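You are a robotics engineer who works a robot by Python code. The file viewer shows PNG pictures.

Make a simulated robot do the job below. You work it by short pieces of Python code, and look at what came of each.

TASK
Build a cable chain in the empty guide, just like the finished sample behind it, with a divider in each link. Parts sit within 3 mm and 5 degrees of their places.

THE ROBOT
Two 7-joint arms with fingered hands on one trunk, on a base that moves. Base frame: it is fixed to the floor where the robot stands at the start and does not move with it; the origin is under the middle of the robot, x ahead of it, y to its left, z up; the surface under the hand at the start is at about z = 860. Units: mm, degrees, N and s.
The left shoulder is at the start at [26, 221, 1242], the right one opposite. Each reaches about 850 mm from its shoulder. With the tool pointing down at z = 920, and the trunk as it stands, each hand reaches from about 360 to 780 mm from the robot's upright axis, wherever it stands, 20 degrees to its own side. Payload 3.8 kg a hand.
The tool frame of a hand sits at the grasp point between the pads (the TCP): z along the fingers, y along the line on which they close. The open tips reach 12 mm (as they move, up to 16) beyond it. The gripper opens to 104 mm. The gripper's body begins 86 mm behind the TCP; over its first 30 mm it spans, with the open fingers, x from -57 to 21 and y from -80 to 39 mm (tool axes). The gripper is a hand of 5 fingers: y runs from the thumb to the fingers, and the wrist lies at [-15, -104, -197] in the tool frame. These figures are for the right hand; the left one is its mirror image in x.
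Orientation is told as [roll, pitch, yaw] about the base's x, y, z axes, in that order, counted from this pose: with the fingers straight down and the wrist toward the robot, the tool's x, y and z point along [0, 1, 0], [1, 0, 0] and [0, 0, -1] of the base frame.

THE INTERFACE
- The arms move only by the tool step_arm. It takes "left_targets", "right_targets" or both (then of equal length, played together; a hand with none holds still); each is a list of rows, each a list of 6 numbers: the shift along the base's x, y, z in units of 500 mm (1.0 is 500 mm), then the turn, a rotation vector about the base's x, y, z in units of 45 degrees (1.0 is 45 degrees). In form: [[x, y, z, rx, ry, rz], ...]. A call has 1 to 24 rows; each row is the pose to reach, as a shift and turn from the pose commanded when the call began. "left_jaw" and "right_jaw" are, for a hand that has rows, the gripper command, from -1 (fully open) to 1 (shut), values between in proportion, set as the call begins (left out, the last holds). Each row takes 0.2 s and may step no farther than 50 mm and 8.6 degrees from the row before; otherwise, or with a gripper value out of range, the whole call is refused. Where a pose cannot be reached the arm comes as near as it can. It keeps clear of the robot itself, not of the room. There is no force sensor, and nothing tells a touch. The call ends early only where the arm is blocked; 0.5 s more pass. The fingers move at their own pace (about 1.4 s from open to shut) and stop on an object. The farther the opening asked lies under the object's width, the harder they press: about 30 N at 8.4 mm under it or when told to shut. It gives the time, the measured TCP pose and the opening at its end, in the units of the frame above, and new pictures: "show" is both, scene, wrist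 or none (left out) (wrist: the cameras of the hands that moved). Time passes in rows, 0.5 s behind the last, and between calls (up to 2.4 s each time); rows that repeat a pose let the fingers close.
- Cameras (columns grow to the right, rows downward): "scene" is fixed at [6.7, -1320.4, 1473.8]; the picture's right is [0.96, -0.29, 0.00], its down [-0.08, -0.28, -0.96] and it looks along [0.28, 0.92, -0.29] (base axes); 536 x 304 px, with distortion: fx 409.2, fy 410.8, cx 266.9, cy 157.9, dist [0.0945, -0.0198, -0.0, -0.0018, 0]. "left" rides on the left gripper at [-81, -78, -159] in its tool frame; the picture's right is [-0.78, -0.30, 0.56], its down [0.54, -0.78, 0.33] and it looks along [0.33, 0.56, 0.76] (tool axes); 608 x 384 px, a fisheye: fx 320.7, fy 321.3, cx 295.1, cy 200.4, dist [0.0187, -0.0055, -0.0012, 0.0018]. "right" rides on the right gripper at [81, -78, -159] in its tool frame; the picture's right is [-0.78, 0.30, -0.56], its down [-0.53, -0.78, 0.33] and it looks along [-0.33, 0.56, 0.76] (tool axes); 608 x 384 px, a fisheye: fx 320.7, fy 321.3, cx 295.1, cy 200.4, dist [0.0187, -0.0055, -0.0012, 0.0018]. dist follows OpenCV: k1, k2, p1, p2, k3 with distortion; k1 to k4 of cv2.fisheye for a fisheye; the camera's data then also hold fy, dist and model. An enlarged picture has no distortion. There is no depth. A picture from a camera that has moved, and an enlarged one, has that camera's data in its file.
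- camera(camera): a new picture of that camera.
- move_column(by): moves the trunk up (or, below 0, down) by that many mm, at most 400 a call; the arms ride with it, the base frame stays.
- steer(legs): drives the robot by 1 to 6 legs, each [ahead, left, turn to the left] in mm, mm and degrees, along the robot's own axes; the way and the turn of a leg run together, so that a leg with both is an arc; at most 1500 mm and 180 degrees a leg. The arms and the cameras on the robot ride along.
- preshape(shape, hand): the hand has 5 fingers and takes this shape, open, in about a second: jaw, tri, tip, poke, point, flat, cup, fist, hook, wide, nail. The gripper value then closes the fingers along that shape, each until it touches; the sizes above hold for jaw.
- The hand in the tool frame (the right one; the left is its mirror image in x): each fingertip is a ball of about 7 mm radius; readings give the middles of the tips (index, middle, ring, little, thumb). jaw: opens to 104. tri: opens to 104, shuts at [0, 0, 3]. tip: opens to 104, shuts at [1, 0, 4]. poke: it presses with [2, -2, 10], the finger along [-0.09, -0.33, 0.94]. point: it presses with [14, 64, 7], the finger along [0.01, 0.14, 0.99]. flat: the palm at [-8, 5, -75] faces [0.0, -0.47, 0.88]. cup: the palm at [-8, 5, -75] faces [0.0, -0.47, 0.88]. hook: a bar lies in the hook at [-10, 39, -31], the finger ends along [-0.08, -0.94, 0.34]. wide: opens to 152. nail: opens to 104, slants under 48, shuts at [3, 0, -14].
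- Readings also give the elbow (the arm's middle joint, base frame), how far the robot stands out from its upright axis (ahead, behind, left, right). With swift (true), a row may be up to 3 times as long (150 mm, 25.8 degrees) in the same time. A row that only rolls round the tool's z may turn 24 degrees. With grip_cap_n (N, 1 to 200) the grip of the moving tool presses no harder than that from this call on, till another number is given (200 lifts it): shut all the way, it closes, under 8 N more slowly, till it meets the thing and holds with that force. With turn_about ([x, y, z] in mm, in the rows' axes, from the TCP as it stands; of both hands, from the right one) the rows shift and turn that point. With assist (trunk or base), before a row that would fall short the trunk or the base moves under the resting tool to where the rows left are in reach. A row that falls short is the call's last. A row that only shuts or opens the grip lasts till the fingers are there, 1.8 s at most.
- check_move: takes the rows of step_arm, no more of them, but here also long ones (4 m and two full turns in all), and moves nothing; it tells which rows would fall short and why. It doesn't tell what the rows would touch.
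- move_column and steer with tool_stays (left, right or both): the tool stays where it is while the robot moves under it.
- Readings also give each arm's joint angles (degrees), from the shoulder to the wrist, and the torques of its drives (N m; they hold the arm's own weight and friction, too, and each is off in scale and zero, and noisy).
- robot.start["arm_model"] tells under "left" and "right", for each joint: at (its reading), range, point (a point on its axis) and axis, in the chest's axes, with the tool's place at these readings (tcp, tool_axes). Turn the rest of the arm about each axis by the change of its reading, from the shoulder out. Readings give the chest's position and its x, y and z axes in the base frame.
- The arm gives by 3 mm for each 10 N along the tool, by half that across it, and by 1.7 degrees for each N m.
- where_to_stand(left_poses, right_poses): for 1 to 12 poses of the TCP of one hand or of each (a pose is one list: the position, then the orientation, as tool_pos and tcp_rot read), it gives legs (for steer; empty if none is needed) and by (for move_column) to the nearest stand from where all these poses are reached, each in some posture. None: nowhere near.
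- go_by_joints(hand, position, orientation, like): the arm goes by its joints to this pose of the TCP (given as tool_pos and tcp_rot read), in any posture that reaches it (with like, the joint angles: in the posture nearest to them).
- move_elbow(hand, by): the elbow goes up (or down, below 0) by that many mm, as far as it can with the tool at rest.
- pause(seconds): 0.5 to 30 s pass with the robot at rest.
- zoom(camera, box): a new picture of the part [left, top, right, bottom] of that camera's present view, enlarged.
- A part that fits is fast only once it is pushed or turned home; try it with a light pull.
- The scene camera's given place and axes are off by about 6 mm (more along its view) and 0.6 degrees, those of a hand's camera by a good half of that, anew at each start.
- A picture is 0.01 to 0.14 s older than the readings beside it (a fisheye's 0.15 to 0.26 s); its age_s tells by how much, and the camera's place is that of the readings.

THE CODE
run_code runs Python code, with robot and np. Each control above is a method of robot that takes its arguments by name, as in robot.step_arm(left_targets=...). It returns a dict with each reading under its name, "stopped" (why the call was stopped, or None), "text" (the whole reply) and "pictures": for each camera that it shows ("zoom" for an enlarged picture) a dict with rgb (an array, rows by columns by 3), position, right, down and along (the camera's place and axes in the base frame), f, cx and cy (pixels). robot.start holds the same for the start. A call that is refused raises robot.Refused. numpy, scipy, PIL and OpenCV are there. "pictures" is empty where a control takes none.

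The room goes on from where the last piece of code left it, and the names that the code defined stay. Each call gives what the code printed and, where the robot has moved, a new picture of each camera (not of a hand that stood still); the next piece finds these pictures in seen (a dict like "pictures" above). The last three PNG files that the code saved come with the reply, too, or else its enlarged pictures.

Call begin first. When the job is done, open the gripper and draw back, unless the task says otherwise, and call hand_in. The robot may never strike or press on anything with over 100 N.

Request:
begin()

```text
The code runs in /workdir/runs/start0.
clock: 0.0
left_tool_pos: [388.8, 427.0, 1103.9]
left_tcp_rot: [0.1, -0.1, 0.0]
left_gripper_width: 103.7
left_shape: jaw
left_fingertips: [[-6.6, 58.1, 3.3], [11.1, 58.1, 3.7], [28.2, 60.3, 0.2], [41.8, 57.0, -19.0], [-0.7, -58.6, 2.9]]
left_joint angles: [-5.8, 58.0, 39.4, 123.7, 66.0, -93.1, 11.0]
left_joint torques: [5.78, 10.88, 5.75, 0.84, -0.13, 0.82, -0.22]
left_elbow: [26.5, 475.6, 1099.2]
right_tool_pos: [490.3, 33.5, 1114.3]
right_tcp_rot: [0.0, 0.0, 0.1]
right_gripper_width: 103.8
right_shape: jaw
right_fingertips: [[6.4, 58.2, 3.5], [-11.2, 58.8, 4.0], [-27.9, 58.7, 0.3], [-42.5, 57.4, -19.7], [-0.4, -58.1, 1.8]]
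right_joint angles: [80.3, 16.3, -65.3, 101.5, -136.1, 102.7, -111.0]
right_joint torques: [16.75, -0.52, 8.43, 2.57, -0.68, -0.28, 0.04]
right_elbow: [309.6, -279.3, 1192.3]
trunk travel left (down, up): [-315.0, 142.0]
robot x, y, heading: [-0.2, 1.7, 0.1]
stands out: [567.0, 323.0, 548.0, 343.0]
chest position: [-13.9, -1.1, 1243.3]
chest axes: [[0.9985, 0.0, -0.0547], [0.0, 1.0, -0.0001], [0.0547, 0.0001, 0.9985]]
at 0 s; pictures: scene, right, left
```

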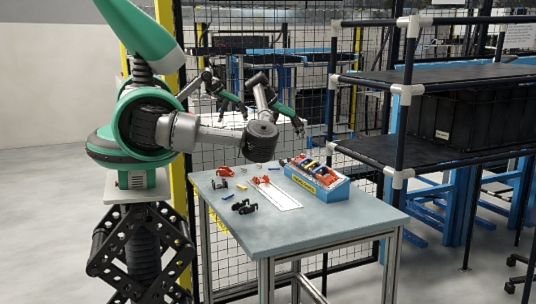

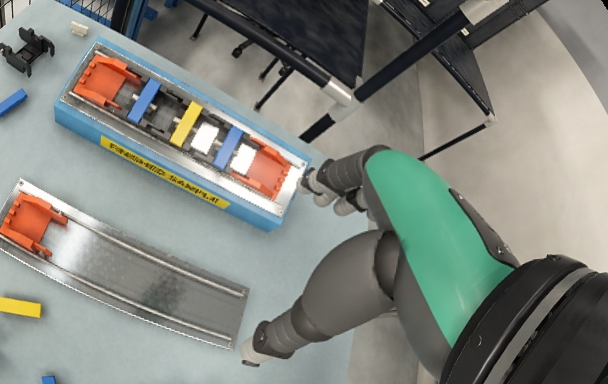

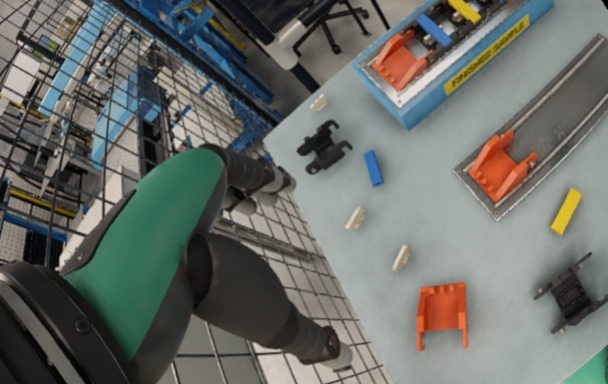

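```python
print(robot.start.keys())
for k,v in robot.start['pictures'].items():
    print(k,{a:(b if a!='rgb' else b.shape) for a,b in v.items()})
print(robot.start['arm_model'])
r=robot.zoom(camera='scene',box=[190,140,370,240])
r=robot.zoom(camera='right',box=[50,30,320,240])
r=robot.zoom(camera='left',box=[280,80,608,384])
print(r['text'])
print({a:(b if a!='rgb' else b.shape) for a,b in r['pictures']['zoom'].items()})
```

```text
dict_keys(['stopped', 'text', 'clock', 'left_tool_pos', 'left_tcp_rot', 'left_gripper_width', 'left_shape', 'left_fingertips', 'left_joint angles', 'left_joint torques', 'left_elbow', 'right_tool_pos', 'right_tcp_rot', 'right_gripper_width', 'right_shape', 'right_fingertips', 'right_joint angles', 'right_joint torques', 'right_elbow', 'trunk travel left (down, up)', 'robot x, y, heading', 'stands out', 'chest position', 'chest axes', 'pictures', 'arm_model'])
scene {'position': array([    6.7, -1320.4,  1473.8]), 'right': array([ 0.9577, -0.2876,  0.    ]), 'down': array([-0.0831, -0.2768, -0.9573]), 'along': array([ 0.2753,  0.9169, -0.289 ]), 'f': 409.2, 'cx': 266.9, 'cy': 157.9, 'fy': 410.8, 'dist': array([ 0.0945, -0.0198, -0.    , -0.0018,  0.    ]), 'model': 'radial', 'age_s': 0.042, 'rgb': (304, 536, 3)}
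right {'position': array([ 412.8,  115.6, 1273.1]), 'right': array([ 0.2976, -0.7757,  0.5564]), 'down': array([-0.7772, -0.5354, -0.3307]), 'along': array([ 0.5544, -0.334 , -0.7623]), 'f': 320.7, 'cx': 295.1, 'cy': 200.4, 'fy': 321.3, 'dist': array([ 0.0187, -0.0055, -0.0012,  0.0018]), 'model': 'fisheye', 'age_s': 0.179, 'rgb': (384, 608, 3)}
left {'position': array([ 312. ,  347.3, 1264.9]), 'right': array([-0.2966, -0.7768, -0.5556]), 'down': array([-0.7775,  0.5341, -0.3319]), 'along': array([ 0.5546,  0.3335, -0.7623]), 'f': 320.7, 'cx': 295.1, 'cy': 200.4, 'fy': 321.3, 'dist': array([ 0.0187, -0.0055, -0.0012,  0.0018]), 'model': 'fisheye', 'age_s': 0.192, 'rgb': (384, 608, 3)}
{'left': {'at': [-5.85, 57.98, 39.41, 123.7, 65.96, -93.07, 10.98], 'range': [[-66.0, 170.0], [-23.0, 147.0], [-147.0, 147.0], [2.0, 144.0], [-164.0, 164.0], [-115.0, 115.0], [-172.0, 172.0]], 'point': [[39.8, 151.9, 0.3], [39.8, 221.0, 0.3], [35.0, 295.2, -45.9], [48.4, 478.5, -140.2], [135.6, 484.9, -75.1], [295.0, 442.5, 75.0], [330.5, 442.5, 32.9]], 'axis': [[0.0, -1.0, -0.0001], [0.9948, 0.0, -0.1017], [0.0539, -0.8479, 0.5274], [0.565, -0.4096, -0.7163], [-0.7149, 0.1904, -0.6728], [-0.146, -0.9817, -0.1227], [-0.6446, 0.0003, 0.7646]], 'slides': [False, False, False, False, False, False, False], 'tcp': [410.1, 427.4, -116.3], 'tool_axes': [[0.0004, 1.0, -0.0001], [0.9985, -0.0004, 0.0546], [0.0546, -0.0001, -0.9985]]}, 'right': {'at': [80.29, 16.3, -65.29, 101.54, -136.13, 102.72, -111.03], 'range': [[-66.0, 170.0], [-23.0, 147.0], [-147.0, 147.0], [2.0, 144.0], [-164.0, 164.0], [-115.0, 115.0], [-172.0, 172.0]], 'point': [[39.8, -152.2, 0.2], [39.8, -221.2, 0.2], [122.7, -245.8, -13.9], [325.6, -277.4, -36.1], [368.1, -184.8, 2.8], [396.2, 18.2, 90.7], [431.6, 18.2, 48.6]], 'axis':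 [[0.0, -1.0, -0.0001], [-0.1685, 0.0001, -0.9857], [0.9461, -0.2806, -0.1617], [0.0374, -0.4013, 0.9152], [0.1259, 0.9104, 0.3941], [-0.714, 0.359, -0.6011], [0.6441, 0.0002, -0.7649]], 'slides': [False, False, False, False, False, False, False], 'tcp': [511.2, 33.3, -100.6], 'tool_axes': [[0.0, 1.0, 0.0003], [0.9985, 0.0, 0.0541], [0.0541, 0.0003, -0.9985]]}}
1.05 times; it has an f, cx and cy of its own
{'position': array([ 312. ,  347.3, 1264.9]), 'right': array([-0.2966, -0.7768, -0.5556]), 'down': array([-0.7775,  0.5341, -0.3319]), 'along': array([ 0.5546,  0.3335, -0.7623]), 'f': 337.8, 'cx': 17.6, 'cy': 231.8, 'age_s': 0.192, 'rgb': (608, 608, 3)}
at 0 s; pictures: 002_zoom.png, 003_zoom.png, 004_zoom.png
```

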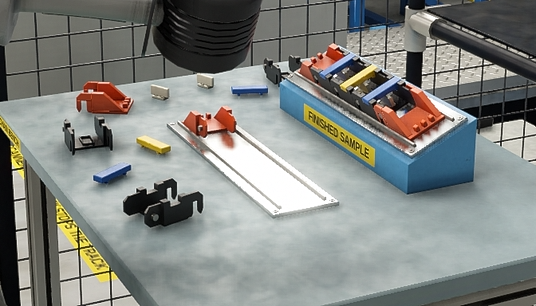

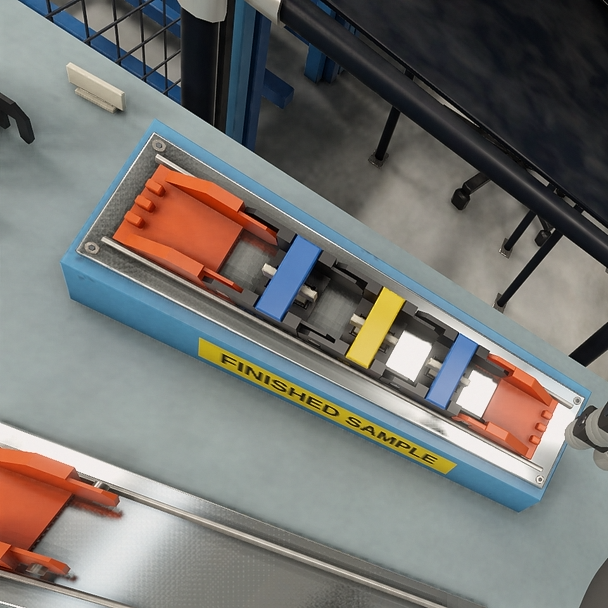

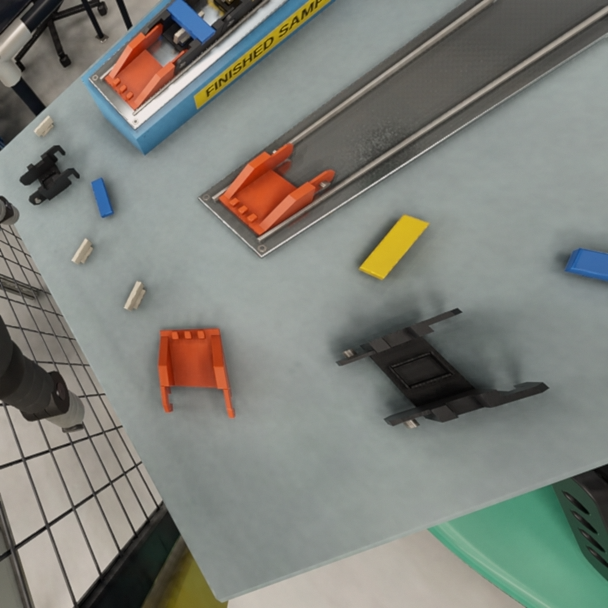

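```python
r=robot.zoom(camera='right',box=[70,45,170,135])
r=robot.zoom(camera='right',box=[130,75,230,165])
r=robot.zoom(camera='right',box=[200,115,300,205])
```

```text
at 0 s; pictures: 005_zoom.png, 006_zoom.png, 007_zoom.png
```

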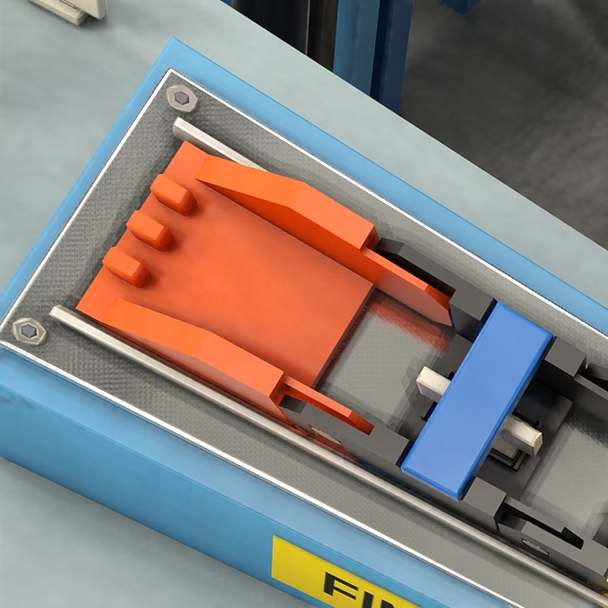

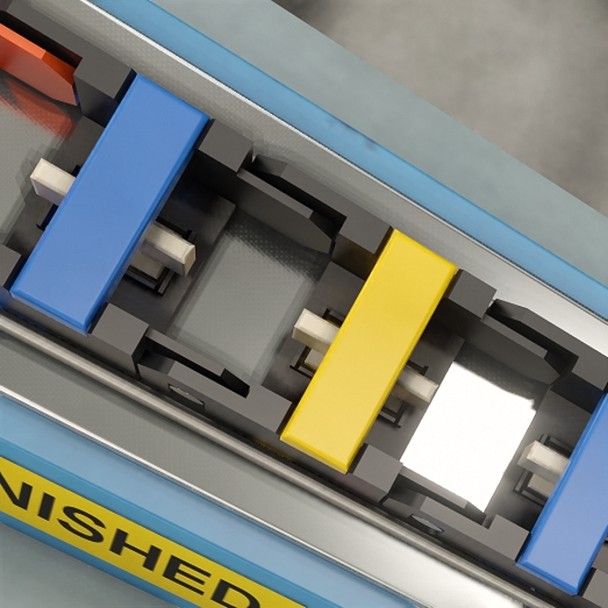

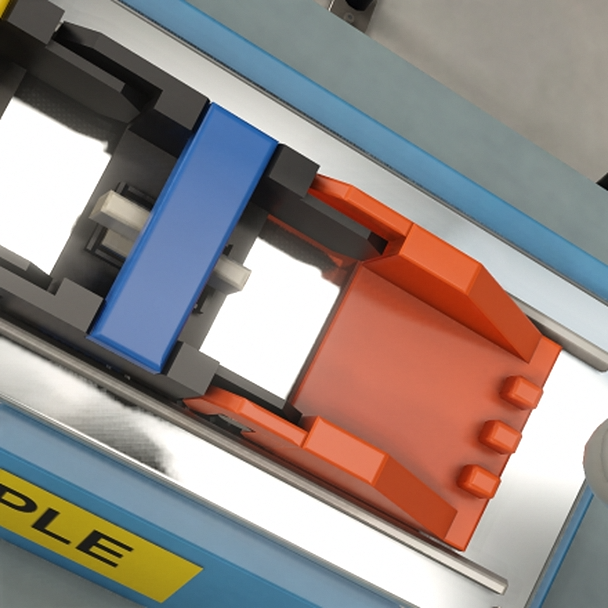

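```python
r=robot.zoom(camera='scene',box=[205,160,275,200])
r=robot.zoom(camera='scene',box=[215,180,295,225])
r=robot.zoom(camera='scene',box=[272,148,352,200])
```

```text
at 0 s; pictures: 008_zoom.png, 009_zoom.png, 010_zoom.png
```

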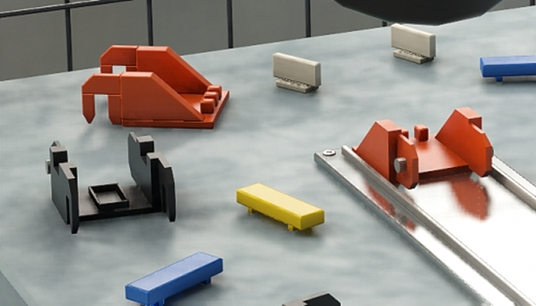

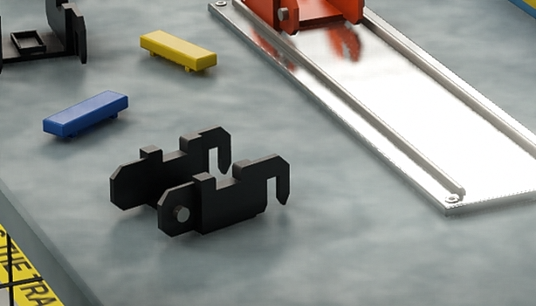

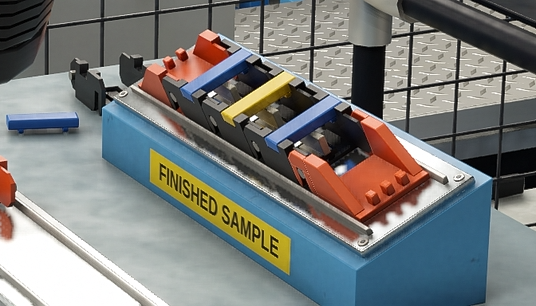

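```python
import cv2, pickle
from PIL import Image, ImageDraw
from scipy.spatial.transform import Rotation as Rot
from scipy.optimize import least_squares
np.set_printoptions(precision=2,suppress=True,linewidth=160)
def camR(p): return np.array([p['right'],p['down'],p['along']],float)
def proj(p,X):
    X=np.atleast_2d(np.array(X,float)); c=(X-p['position'])@camR(p).T
    m=p.get('model'); fy=p.get('fy',p['f'])
    if m=='fisheye':
        r=np.hypot(c[:,0],c[:,1]); th=np.arctan2(r,c[:,2]); k=p['dist']
        td=th*(1+k[0]*th**2+k[1]*th**4+k[2]*th**6+k[3]*th**8)
        s=td/np.maximum(r,1e-9); x=c[:,0]*s; y=c[:,1]*s
    else:
        x=c[:,0]/c[:,2]; y=c[:,1]/c[:,2]
        if m=='radial':
            k1,k2,p1,p2,k3=p['dist']; r2=x*x+y*y; d=1+k1*r2+k2*r2**2+k3*r2**3
            x,y=x*d+2*p1*x*y+p2*(r2+2*x*x), y*d+p1*(r2+2*y*y)+2*p2*x*y
    return np.c_[x*p['f']+p['cx'],y*fy+p['cy']]
def ray(p,uv):
    uv=np.atleast_2d(np.array(uv,float)); m=p.get('model'); fy=p.get('fy',p['f'])
    K=np.array([[p['f'],0,p['cx']],[0,fy,p['cy']],[0,0,1]])
    if m=='fisheye':
        xd=(uv[:,0]-p['cx'])/p['f']; yd=(uv[:,1]-p['cy'])/fy; td=np.hypot(xd,yd); th=td.copy(); k=p['dist']
        for i in range(20): th=td/(1+k[0]*th**2+k[1]*th**4+k[2]*th**6+k[3]*th**8)
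        d=np.c_[xd/np.maximum(td,1e-9)*np.sin(th),yd/np.maximum(td,1e-9)*np.sin(th),np.cos(th)]
    elif m=='radial':
        n=cv2.undistortPoints(uv.reshape(-1,1,2),K,np.array(p['dist'])).reshape(-1,2); d=np.c_[n,np.ones(len(n))]
    else:
        d=np.c_[(uv[:,0]-p['cx'])/p['f'],(uv[:,1]-p['cy'])/fy,np.ones(len(uv))]
    d=d@camR(p); return d/np.linalg.norm(d,axis=1)[:,None]
def onz(p,uv,z):
    d=ray(p,uv); t=(z-p['position'][2])/d[:,2]; return p['position']+d*t[:,None]
def tri(obs):
    A=np.zeros((3,3)); b=np.zeros(3)
    for p,uv in obs:
        d=ray(p,uv)[0]; M=np.eye(3)-np.outer(d,d); A+=M; b+=M@p['position']
    X=np.linalg.solve(A,b)
    res=[np.linalg.norm(np.cross(X-p['position'],ray(p,uv)[0])) for p,uv in obs]
    return X,np.array(res)
def ortho(p,x0,x1,y0,y1,z,s=2,grid=50,name=None):
    # up = +x, left = +y
    H=int((x1-x0)*s); W=int((y1-y0)*s)
    xs=x1-(np.arange(H)+.5)/s; ys=y1-(np.arange(W)+.5)/s
    Y,X=np.meshgrid(ys,xs); P=np.c_[X.ravel(),Y.ravel(),np.full(X.size,z)]
    uv=proj(p,P).astype(np.float32)
    im=cv2.remap(p['rgb'],uv[:,0].reshape(H,W),uv[:,1].reshape(H,W),cv2.INTER_CUBIC)
    I=Image.fromarray(im); D=ImageDraw.Draw(I,'RGBA')
    if grid:
        for x in np.arange(np.ceil(x0/grid)*grid,x1,grid):
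            D.line([(0,(x1-x)*s),(W,(x1-x)*s)],fill=(255,0,255,70)); D.text((2,(x1-x)*s),'%d'%x,fill=(255,255,0,255))
        for y in np.arange(np.ceil(y0/grid)*grid,y1,grid):
            D.line([((y1-y)*s,0),((y1-y)*s,H)],fill=(255,0,255,70)); D.text(((y1-y)*s+2,2),'%d'%y,fill=(255,255,0,255))
    if name: I.save(name)
    return I
S=robot.start['pictures']
ortho(S['left'],250,850,-150,550,860,1.4,name='a.png')
ortho(S['right'],250,850,-150,550,860,1.4,name='b.png')
ortho(S['scene'],250,850,-150,550,860,1.4,name='c.png')
```

```text
at 0 s; pictures: a.png, b.png, c.png
```

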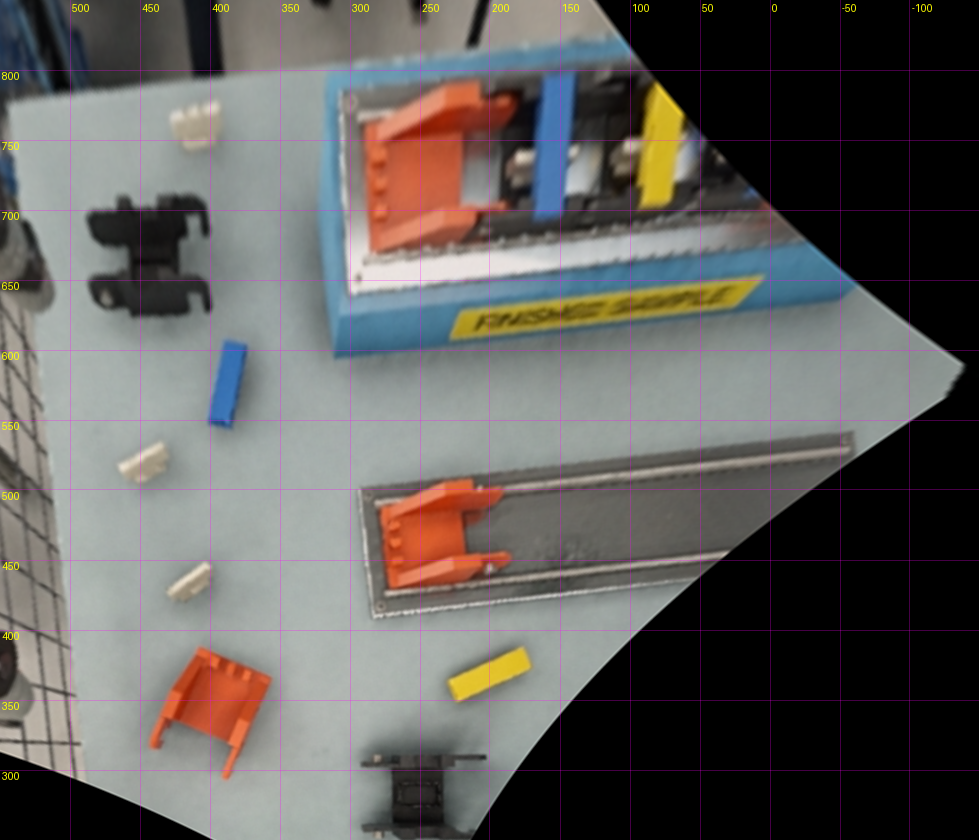

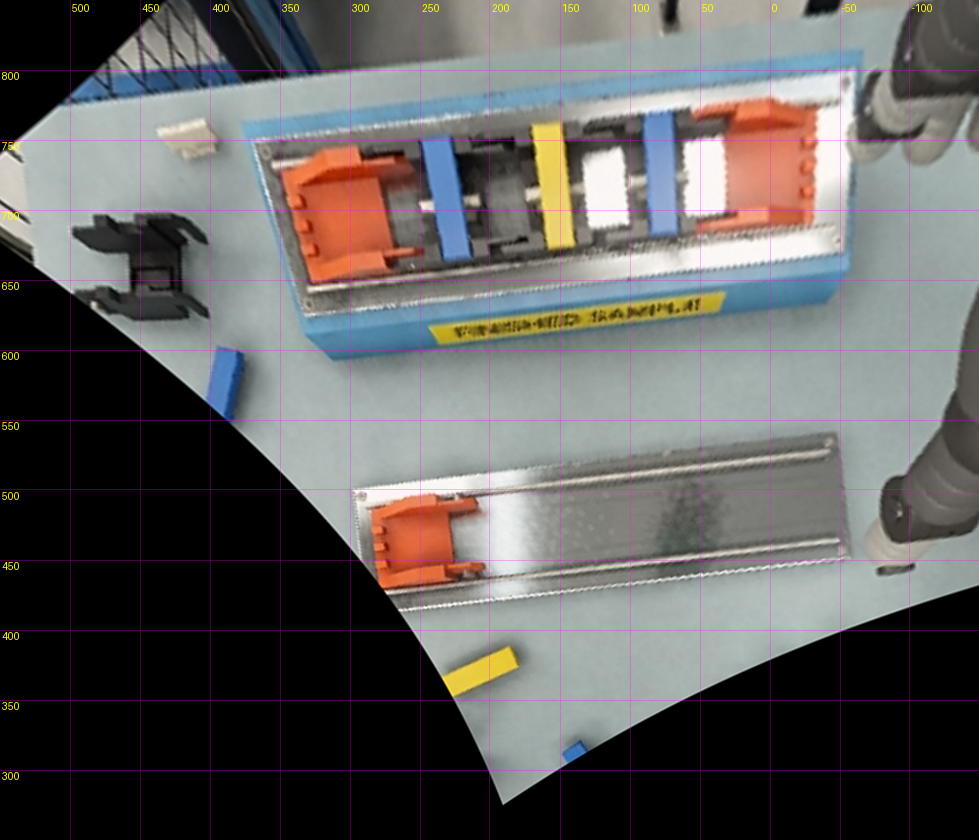

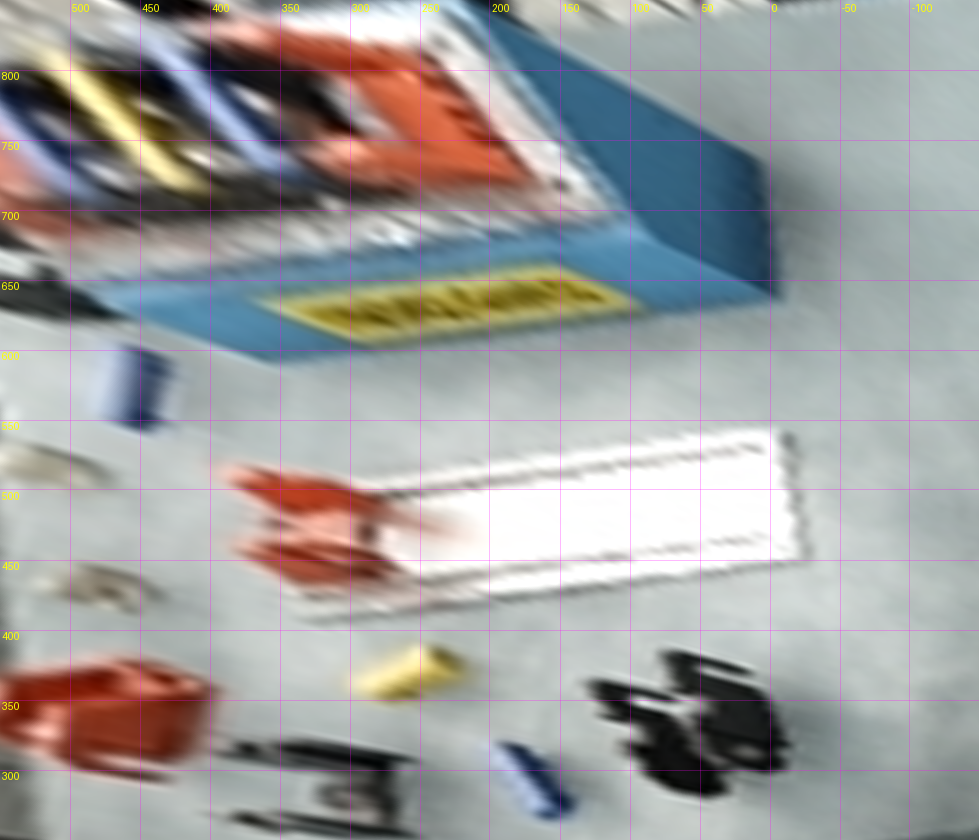

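```python
R0=np.array([[0,1,0],[1,0,0],[0,0,-1]],float).T
def Rrpy(rpy): return Rot.from_euler('xyz',rpy,degrees=True).as_matrix()@R0
def rpyR(R): return Rot.from_matrix(R@R0.T).as_euler('xyz',degrees=True)
last=robot.start
def pose(h,r=None):
    r=r or last
    return np.array(r[h+'_tool_pos'],float),Rrpy(r[h+'_tcp_rot'])
cmd={h:pose(h) for h in ('left','right')}
def row(h,P,R):
    p0,Rc=cmd[h]
    return list((np.array(P)-p0)/500)+list(Rot.from_matrix(R@Rc.T).as_rotvec(degrees=True)/45)
def chk(h,P,rpy):
    r=robot.check_move(**{h+'_targets':[row(h,P,Rrpy(rpy))]})
    return r['text']
for nm,P,yaw in [('linkA',[660,445,885],0),('div1',[755,410,880],0),('linkB',[283,250,885],0),('end',[345,400,885],70),('end',[345,400,885],-110),('blue2',[300,150,875],30),('guide',[470,170,885],6),('guide',[490,0,885],6),('C',[325,10,885],-60),('C',[325,10,885],120)]:
    print(nm,chk('left',P,[0,0,yaw]))
print(robot.where_to_stand(left_poses=[[755,410,880,0,0,0],[660,445,885,0,0,0],[470,170,885,0,0,6]])['text'])
```

```text
linkA every row is in reach
left fingertips at the last pose, as now bent (base frame): [[718.0, 440.0, 883.0], [719.0, 457.0, 882.0], [720.0, 474.0, 886.0], [717.0, 489.0, 905.0], [601.0, 446.0, 884.0]]
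div1 left hand would fall short: row 1 (row 1: the arm is stretched; short by 62.0 mm and 0.0 degrees; the last pose is in reach with the trunk moved by -150.0 mm; with assist the robot looks for a place from which the rows are in reach)
left fingertips at the last pose, as now bent (base frame): [[813.0, 405.0, 878.0], [814.0, 422.0, 877.0], [815.0, 439.0, 881.0], [812.0, 454.0, 900.0], [696.0, 411.0, 879.0]]
linkB left hand would fall short: row 1 (row 1: joint 4 at its end (1 is at the shoulder); short by 149.0 mm and 0.0 degrees; the last pose is in reach with the trunk moved by 50.0 mm; with assist the robot looks for a place from which the rows are in reach)
left fingertips at the last pose, as now bent (base frame): [[341.0, 245.0, 883.0], [342.0, 262.0, 882.0], [343.0, 279.0, 886.0], [340.0, 294.0, 905.0], [224.0, 251.0, 884.0]]
end every row is in reach
left fingertips at the last pose, as now bent (base frame): [[371.0, 453.0, 883.0], [355.0, 460.0, 882.0], [340.0, 467.0, 886.0], [324.0, 469.0, 905.0], [325.0, 345.0, 884.0]]
end every row is in reach
left fingertips at the last pose, as now bent (base frame): [[320.0, 348.0, 883.0], [335.0, 341.0, 882.0], [351.0, 335.0, 886.0], [366.0, 332.0, 905.0], [366.0, 456.0, 884.0]]
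blue2 left hand would fall short: row 1 (row 1: joint 4 at its end (1 is at the shoulder); short by 238.0 mm and 20.0 degrees; another posture of the arm reaches the last pose; with assist the robot looks for a place from which the rows are in reach)
left fingertips at the last pose, as now bent (base frame): [[354.0, 174.0, 873.0], [346.0, 190.0, 872.0], [338.0, 205.0, 876.0], [328.0, 216.0, 895.0], [249.0, 121.0, 874.0]]
guide every row is in reach
left fingertips at the last pose, as now bent (base frame): [[529.0, 171.0, 883.0], [528.0, 188.0, 882.0], [527.0, 205.0, 886.0], [523.0, 219.0, 905.0], [412.0, 164.0, 884.0]]
guide every row is in reach
left fingertips at the last pose, as now bent (base frame): [[549.0, 1.0, 883.0], [548.0, 18.0, 882.0], [547.0, 35.0, 886.0], [543.0, 49.0, 905.0], [432.0, -6.0, 884.0]]
C every row is in reach
left fingertips at the last pose, as now bent (base frame): [[349.0, -43.0, 883.0], [364.0, -35.0, 882.0], [380.0, -27.0, 886.0], [391.0, -17.0, 905.0], [296.0, 62.0, 884.0]]
C left hand would fall short: row 1 (row 1: joint 6, 7 at its end (1 is at the shoulder); short by 143.0 mm and 36.0 degrees; another posture of the arm reaches the last pose; with assist the robot looks for a place from which the rows are in reach)
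left fingertips at the last pose, as now bent (base frame): [[302.0, 64.0, 883.0], [286.0, 56.0, 882.0], [271.0, 49.0, 886.0], [260.0, 38.0, 905.0], [355.0, -41.0, 884.0]]
legs: [[75.0, 150.0, 0.0], [0.0, 0.0, -15.0]]
by: -100.0
at 0 s; pictures: scene
```

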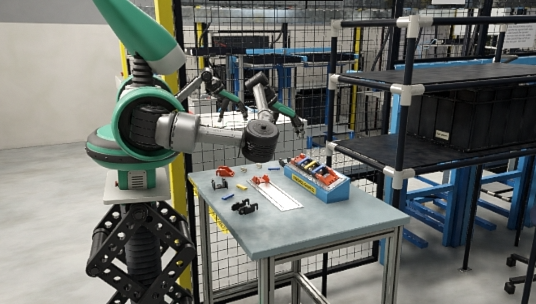

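```python
from scipy.spatial.transform import Slerp
def brief(r,h):
    print(h,'t=%.1f'%r['clock'],'pos',r[h+'_tool_pos'],'rot',r[h+'_tcp_rot'],'w',r[h+'_gripper_width'],'q',r[h+'_joint angles'],'stopped',r['stopped'])
def path_rows(h,way,step=40,astep=7.5):
    p,Rc=cmd[h]; out=[]
    for P,R in way:
        P=np.array(P,float)
        if np.shape(R)==(3,): R=Rrpy(R)
        rv=Rot.from_matrix(R@Rc.T).as_rotvec(degrees=True)
        n=max(1,int(np.ceil(max(np.linalg.norm(P-p)/step,np.linalg.norm(rv)/astep)-1e-6)))
        for i in range(1,n+1):
            out.append((p+(P-p)*i/n,Rot.from_rotvec(rv*i/n,degrees=True).as_matrix()@Rc))
        p,Rc=P,R
    return out
def go(h,way,step=40,astep=7.5,jaw=None,hold=0,check=True,quiet=False,**kw):
    global last
    pts=path_rows(h,way,step,astep); pts+= [pts[-1]]*hold
    while pts:
        n=24
        # keep each call's turn below 170 degrees
        ch=pts[:n]
        for i,(P,R) in enumerate(ch):
            if np.linalg.norm(Rot.from_matrix(R@cmd[h][1].T).as_rotvec(degrees=True))>165: ch=ch[:i]; break
        pts=pts[len(ch):]
        rows=[row(h,P,R) for P,R in ch]
        if check:
            t=robot.check_move(**{h+'_targets':rows})['text']
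            if 'every row is in reach' not in t:
                print('CHECK FAIL',t); raise RuntimeError('reach')
        a={h+'_targets':rows}; a.update(kw)
        if jaw is not None: a[h+'_jaw']=jaw
        r=robot.step_arm(**a); last=r
        cmd[h]=ch[-1]
        if r['stopped']:
            print('STOPPED',r['text']); cmd[h]=pose(h); raise RuntimeError('stopped')
    if not quiet:
        brief(r,h)
        p,R=pose(h); print('   err',p-cmd[h][0],Rot.from_matrix(R@cmd[h][1].T).as_rotvec(degrees=True))
    return r
def shot(h):
    r=robot.camera(camera=h); p=r['pictures'][h]; p['tcp']=pose(h); p['h']=h; return p
def zoomat(h,X,half=40,base=None):
    base=base or shot(h)
    u,v=proj(base,X)[0]; W,H=(608,384) if h!='scene' else (536,304)
    box=[int(max(0,u-half)),int(max(0,v-half)),int(min(W,u+half)),int(min(H,v+half))]
    r=robot.zoom(camera=h,box=box); p=r['pictures']['zoom']; p['h']=h
    if h!='scene': p['tcp']=pose(h)
    return p
go('right',[([440,-60,1010],[0,0,0])])
go('left',[([400,350,1010],[0,0,0])])
print(last['text'])
```

```text
right t=1.4 pos [444.0, -57.9, 1009.5] rot [0.0, 0.0, 0.1] w 103.8 q [69.7, 39.8, -73.2, 123.2, -140.6, 92.2, -104.8] stopped None
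   err [ 4.   2.1 -0.5] [0.  0.  0.1]
left t=2.8 pos [401.6, 350.3, 1010.3] rot [0.1, -0.1, 0.0] w 103.5 q [-10.7, 53.0, 22.2, 131.7, 50.2, -82.0, 21.4] stopped None
   err [1.6 0.3 0.3] [ 0.1 -0.1  0. ]
clock: 2.8
left_tool_pos: [401.6, 350.3, 1010.3]
left_tcp_rot: [0.1, -0.1, 0.0]
left_gripper_width: 103.5
left_shape: jaw
left_fingertips: [[-6.6, 58.1, 3.3], [11.1, 58.1, 3.7], [28.2, 60.3, 0.2], [41.8, 57.0, -19.0], [-0.7, -58.6, 2.9]]
left_joint angles: [-10.7, 53.0, 22.2, 131.7, 50.2, -82.0, 21.4]
left_joint torques: [5.29, 8.34, 6.01, 1.99, -0.18, 0.86, -0.27]
left_elbow: [14.2, 458.6, 1074.6]
right_tool_pos: [444.0, -57.9, 1010.0]
right_tcp_rot: [0.0, 0.0, 0.1]
right_gripper_width: 103.8
right_shape: jaw
right_fingertips: [[6.4, 58.2, 3.5], [-11.2, 58.8, 4.0], [-27.9, 58.7, 0.3], [-42.5, 57.4, -19.7], [-0.4, -58.1, 1.8]]
right_joint angles: [69.8, 39.7, -73.2, 123.1, -140.5, 92.3, -104.8]
right_joint torques: [13.81, 0.86, 8.46, 2.92, -0.75, -0.19, 0.06]
right_elbow: [251.8, -385.0, 1157.7]
left joints allow a turn about the tool's z of: [200.0, -60.0]
trunk travel left (down, up): [-315.0, 142.0]
robot x, y, heading: [-0.2, 1.7, 0.1]
stands out: [520.0, 323.0, 538.0, 448.0]
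chest position: [-14.1, -1.0, 1243.7]
chest axes: [[0.9985, 0.0, -0.0542], [0.0, 1.0, -0.0002], [0.0542, 0.0002, 0.9985]]
at 3 s; pictures: scene, right, left
```

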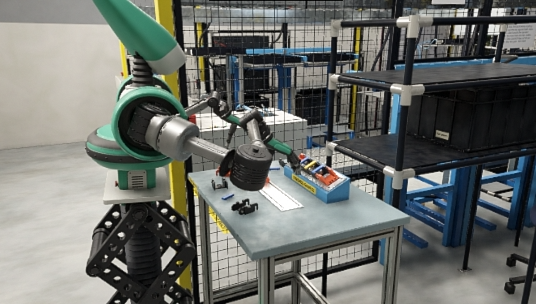

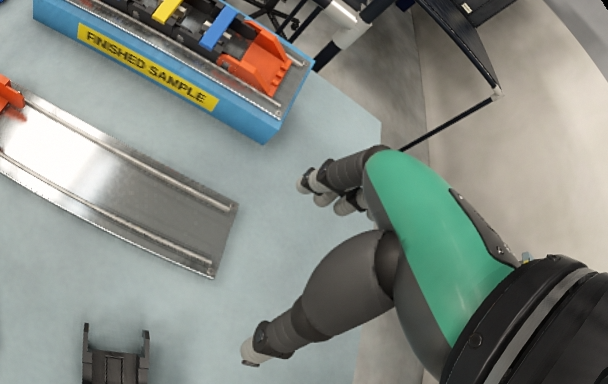

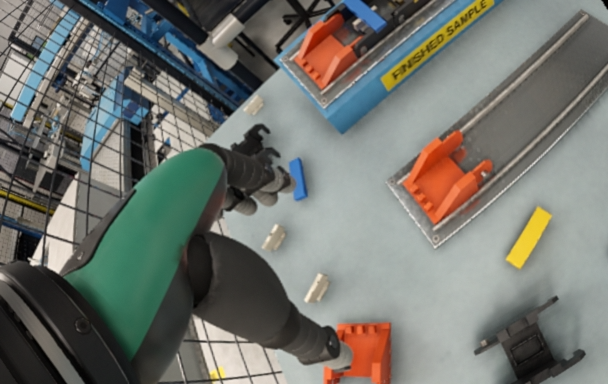

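```python
cmd={h:pose(h) for h in ('left','right')}
L1=shot('left')
zB1=zoomat('left',[283,250,872],50,L1)
zF1=zoomat('left',[465,240,872],60,L1)
zD1=zoomat('left',[433,415,868],32,L1)
```

```text
at 3 s; pictures: 029_zoom.png, 030_zoom.png, 031_zoom.png
```

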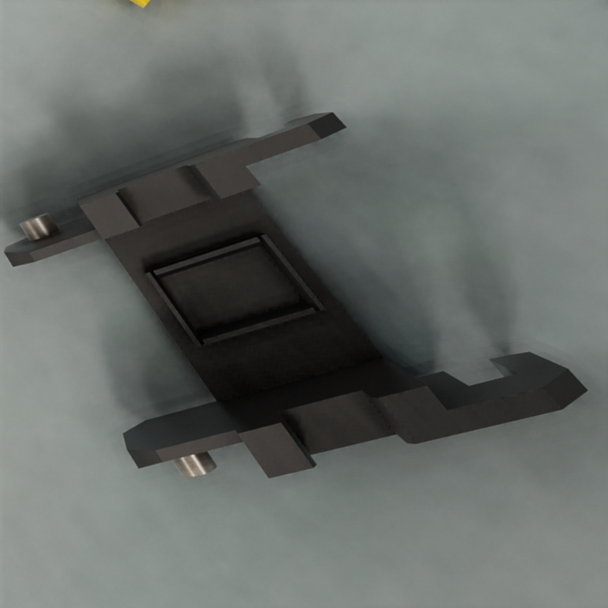

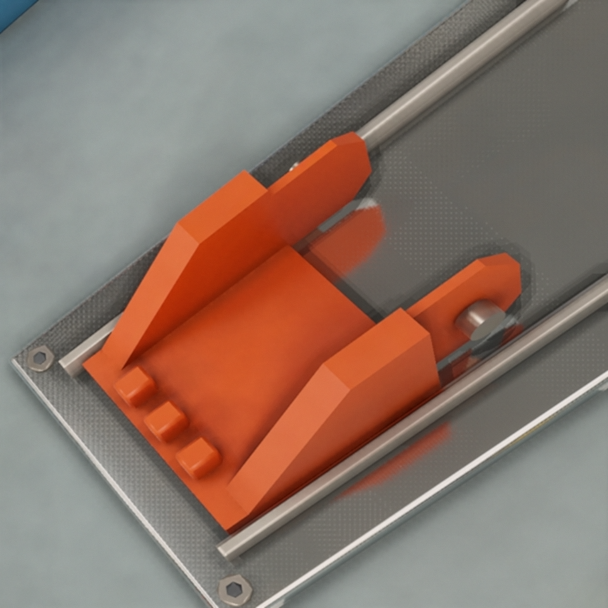

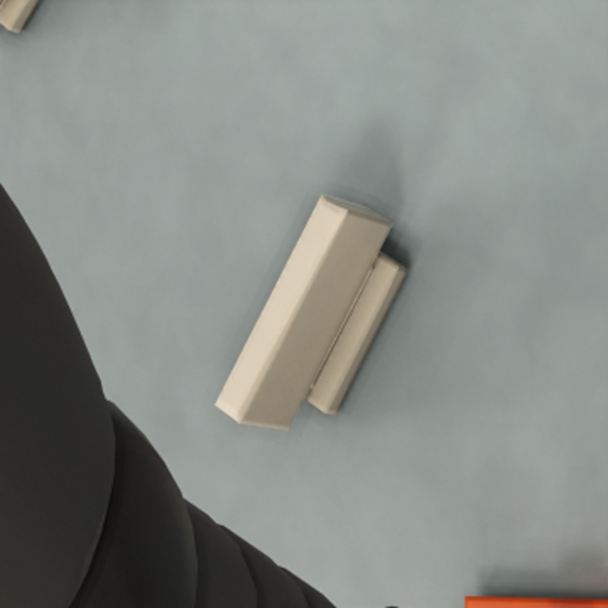

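```python
def view(p,X,size=700,mm=120,up=(0,0,1),name=None,gamma=1.0):
    X=np.array(X,float); a=X-p['position']; d=np.linalg.norm(a); a/=d
    r=np.cross(a,up); r/=np.linalg.norm(r); dn=np.cross(a,r); f=size*d/mm
    q={'position':p['position'],'right':r,'down':dn,'along':a,'f':f,'cx':size/2,'cy':size/2}
    U,V=np.meshgrid(np.arange(size),np.arange(size))
    P=p['position']+ray(q,np.c_[U.ravel(),V.ravel()])*d
    uv=proj(p,P).astype(np.float32)
    im=cv2.remap(p['rgb'],uv[:,0].reshape(size,size),uv[:,1].reshape(size,size),cv2.INTER_CUBIC)
    if gamma!=1: im=(255*(im/255.)**gamma).astype(np.uint8)
    q['rgb']=im
    if name: Image.fromarray(im).save(name)
    return q
Image.fromarray(S['left']['rgb']).resize((1216,768),Image.BICUBIC).save('a.png')
Image.fromarray(L1['rgb']).resize((1216,768),Image.BICUBIC).save('b.png')
z=robot.zoom(camera='scene',box=[130,0,430,304])['pictures']['zoom']
Image.fromarray(z['rgb']).resize((z['rgb'].shape[1]*2,z['rgb'].shape[0]*2),Image.BICUBIC).save('c.png')
zS=z; print(z['rgb'].shape)
```

```text
(306, 536, 3)
at 3 s; pictures: a.png, b.png, c.png
```

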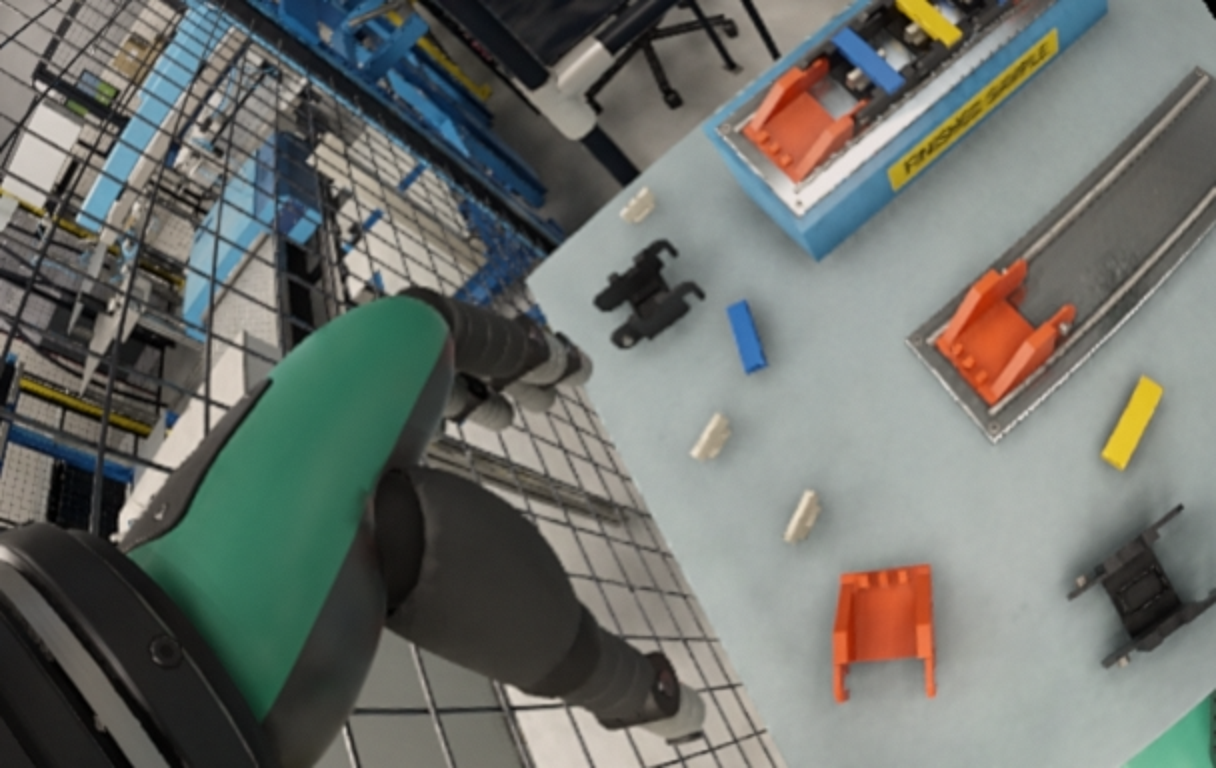

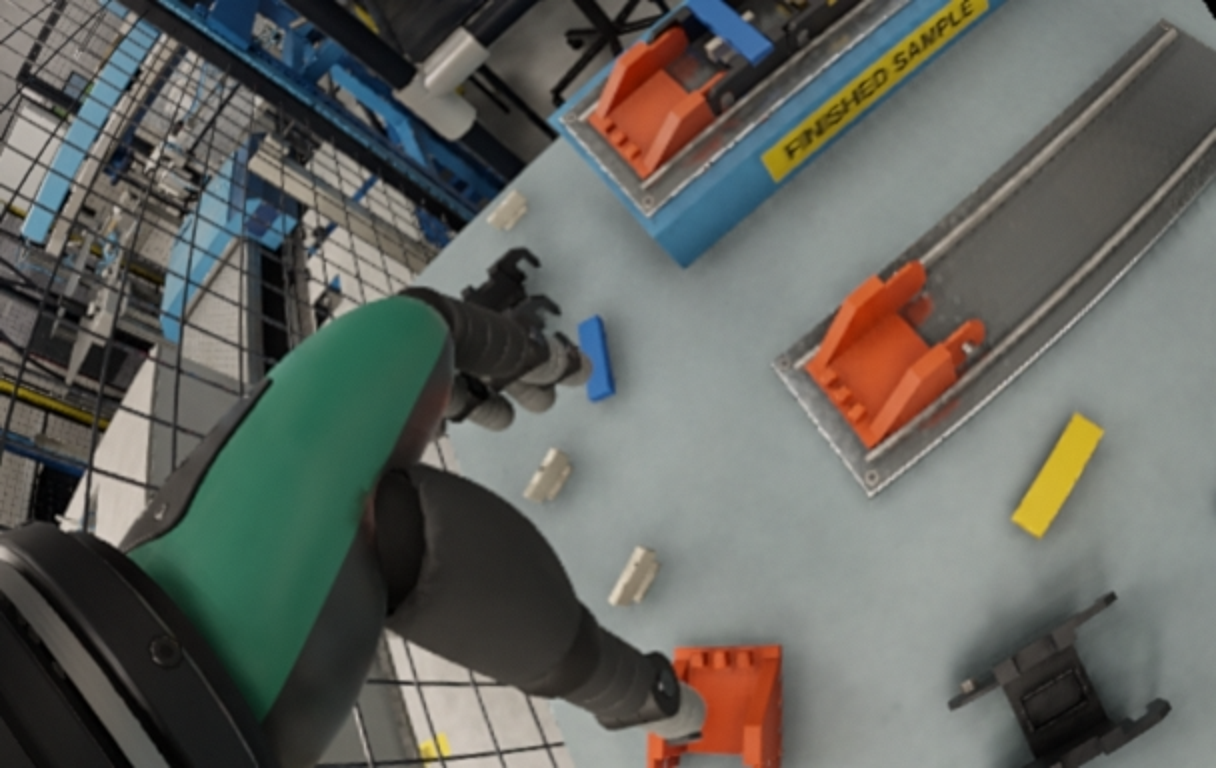

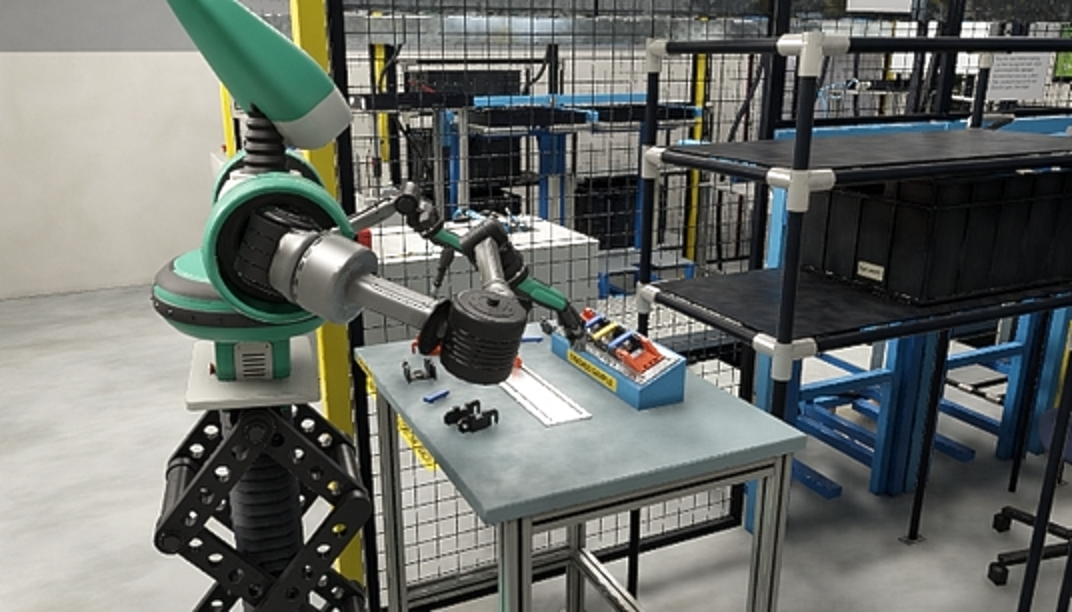

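```python
def planeimg(p,o,u,v,nu,nv,s):
    A,B=np.meshgrid(np.arange(nu)*s,np.arange(nv)*s)
    P=o+A.reshape(-1,1)*u+B.reshape(-1,1)*v
    uv=proj(p,P).astype(np.float32)
    return cv2.remap(p['rgb'],uv[:,0].reshape(nv,nu),uv[:,1].reshape(nv,nu),cv2.INTER_LINEAR)
best=[]
for ang in (0,3,6.5,10):
  a=np.radians(ang); u=np.array([np.cos(a),np.sin(a),0])
  for y in range(540,1000,5):
    o=np.array([500,y,1300.])
    ims=[planeimg(p,o,u,np.array([0,0,-1.]),300,250,2).astype(np.float32).mean(2) for p in (S['left'],L1)]
    m=(ims[0]>0)&(ims[1]>0)
    hp=[np.minimum(i-cv2.GaussianBlur(i,(0,0),3),0) for i in ims]
    best.append((np.corrcoef(hp[0][m],hp[1][m])[0,1],ang,y))
best.sort(reverse=True); print(best[:8])
_,ang,y=best[0]; a=np.radians(ang); u=np.array([np.cos(a),np.sin(a),0])
Image.fromarray(np.hstack([planeimg(p,np.array([500,y,1300.])-u*300,u,np.array([0,0,-1.]),600,500,1.5) for p in (S['left'],L1)])).save('a.png')
print(onz(zS,[[358/2,349/2],[487/2,510/2],[806/2,436/2]],860))
print(onz(zS,[[915/2,540/2]],0))
```

```text
[(np.float64(0.11139191454678021), 6.5, 595), (np.float64(0.11076928683183276), 6.5, 865), (np.float64(0.10686910812852671), 10, 840), (np.float64(0.10684920756903091), 10, 835), (np.float64(0.104650245447735), 6.5, 860), (np.float64(0.1036778457163813), 6.5, 870), (np.float64(0.100711197324322), 10, 830), (np.float64(0.09744753408006038), 10, 845)]
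[[ 179.49  492.29  860.  ]
 [ 275.47 -279.32  860.  ]
 [ 865.97 -195.07  860.  ]]
[[1928.81  596.93    0.  ]]
at 3 s; pictures: a.png
```

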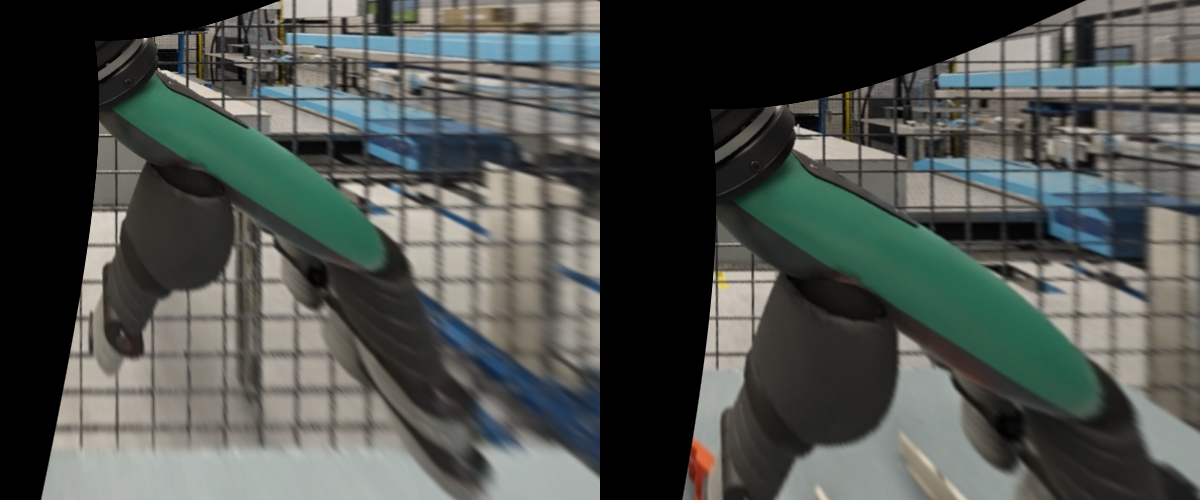

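```python
AM=robot.start['arm_model']
def fk(h,q,r=None):
    r=r or last; m=AM[h]; R=np.eye(3); t=np.zeros(3); pts=[]; axs=[]
    for i in range(7):
        p=np.array(m['point'][i]); a=np.array(m['axis'][i]); a=a/np.linalg.norm(a)
        pts.append(R@p+t); axs.append(R@a)
        Ri=Rot.from_rotvec(a*np.radians(q[i]-m['at'][i])).as_matrix()
        t=R@(p-Ri@p)+t; R=R@Ri
    C=np.array(r['chest axes']).T; c=np.array(r['chest position'])
    return C@(R@np.array(m['tcp'])+t)+c, C@R@np.array(m['tool_axes']).T, np.array(pts)@C.T+c, np.array(axs)@C.T
for h in ('left','right'):
    P,R,pts,_=fk(h,last[h+'_joint angles']); print(P,rpyR(R),pts[3],last[h+'_elbow'],pts[5])
def ik(h,P,R,q0,r=None,w=0.01):
    rg=np.array(AM[h]['range']); q0=np.clip(np.array(q0,float),rg[:,0]+2.1,rg[:,1]-2.1)
    def f(q):
        p,Rr,_,_=fk(h,q,r); return np.r_[p-P,3*Rot.from_matrix(Rr@R.T).as_rotvec(degrees=True),w*(q-q0)]
    s=least_squares(f,q0,bounds=(rg[:,0]+2,rg[:,1]-2),max_nfev=60)
    return s.x,np.linalg.norm(s.fun[:6])
for nm,P in [('guide1',[470,175,885]),('guide2',[477,115,885]),('guide3',[484,55,885]),('B',[283,250,885]),('B up',[283,250,960]),('mid',[380,200,885])]:
  for yaw in (60,6,-45,-90,-135,-174):
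    rows=[row('left',P,Rrpy([0,0,y])) for y in np.linspace(0,yaw,4)[1:]]
    t=robot.check_move(left_targets=rows)['text'].split('\n')[0]
    print(nm,yaw,t[:230])
```

```text
[ 401.71  348.36 1009.6 ] [-0.02  0.07 -0.02] [  12.47  459.85 1073.23] [14.2, 458.6, 1074.6] [ 297.47  363.48 1207.02]
[ 443.82  -59.05 1010.19] [ 0.03  0.06 -0.02] [ 251.99 -386.99 1153.67] [251.8, -385.0, 1157.7] [ 339.54  -74.14 1207.53]
guide1 60 every row is in reach
guide1 6 every row is in reach
guide1 -45 every row is in reach
guide1 -90 every row is in reach
guide1 -135 every row is in reach
guide1 -174 every row is in reach
guide2 60 every row is in reach
guide2 6 every row is in reach
guide2 -45 every row is in reach
guide2 -90 every row is in reach
guide2 -135 every row is in reach
guide2 -174 every row is in reach
guide3 60 left hand would fall short: row 3 (row 3: the arm would meet the other arm; short by 0.0 mm and 20.0 degrees; the last pose is in reach with the trunk moved by 100.0 mm; with assist the robot looks for a place from which the rows 
guide3 6 every row is in reach
guide3 -45 every row is in reach
guide3 -90 every row is in reach
guide3 -135 every row is in reach
guide3 -174 every row is in reach
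B 60 left hand would fall short: row 1, 2, 3 (row 1: joint 4 at its end (1 is at the shoulder); short by 113.0 mm and 11.0 degrees; another posture of the arm reaches the last pose; with assist the robot looks for a place from which th
B 6 left hand would fall short: row 1, 2, 3 (row 1: joint 4 at its end (1 is at the shoulder); short by 101.0 mm and 2.0 degrees; the last pose is in reach with the trunk moved by 50.0 mm; with assist the robot looks for a place from 
B -45 left hand would fall short: row 1, 2 (row 1: joint 4 at its end (1 is at the shoulder); short by 74.0 mm and 6.0 degrees; another posture of the arm reaches the last pose; with assist the robot looks for a place from which the row
B -90 every row is in reach
B -135 every row is in reach
B -174 every row is in reach
B up 60 left hand would fall short: row 1, 2, 3 (row 1: joint 4 at its end (1 is at the shoulder); short by 103.0 mm and 13.0 degrees; the last pose is in reach with the trunk moved by 100.0 mm; with assist the robot looks for a place fro
B up 6 left hand would fall short: row 1, 2, 3 (row 1: joint 4 at its end (1 is at the shoulder); short by 97.0 mm and 1.0 degrees; the last pose is in reach with the trunk moved by 100.0 mm; with assist the robot looks for a place from 
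B up -45 left hand would fall short: row 1, 2, 3 (row 1: joint 4 at its end (1 is at the shoulder); short by 86.0 mm and 8.0 degrees; the last pose is in reach with the trunk moved by 50.0 mm; with assist the robot looks for a place from w
B up -90 left hand would fall short: row 1, 2 (row 1: joint 4 at its end (1 is at the shoulder); short by 70.0 mm and 13.0 degrees; another posture of the arm reaches the last pose; with assist the robot looks for a place from which the ro
B up -135 left hand would fall short: row 1 (row 1: joint 4 at its end (1 is at the shoulder); short by 29.0 mm and 7.0 degrees; another posture of the arm reaches the last pose; with assist the robot looks for a place from which the rows a
B up -174 every row is in reach
mid 60 every row is in reach
mid 6 every row is in reach
mid -45 every row is in reach
mid -90 every row is in reach
mid -135 every row is in reach
mid -174 every row is in reach
at 3 s; pictures: scene
```

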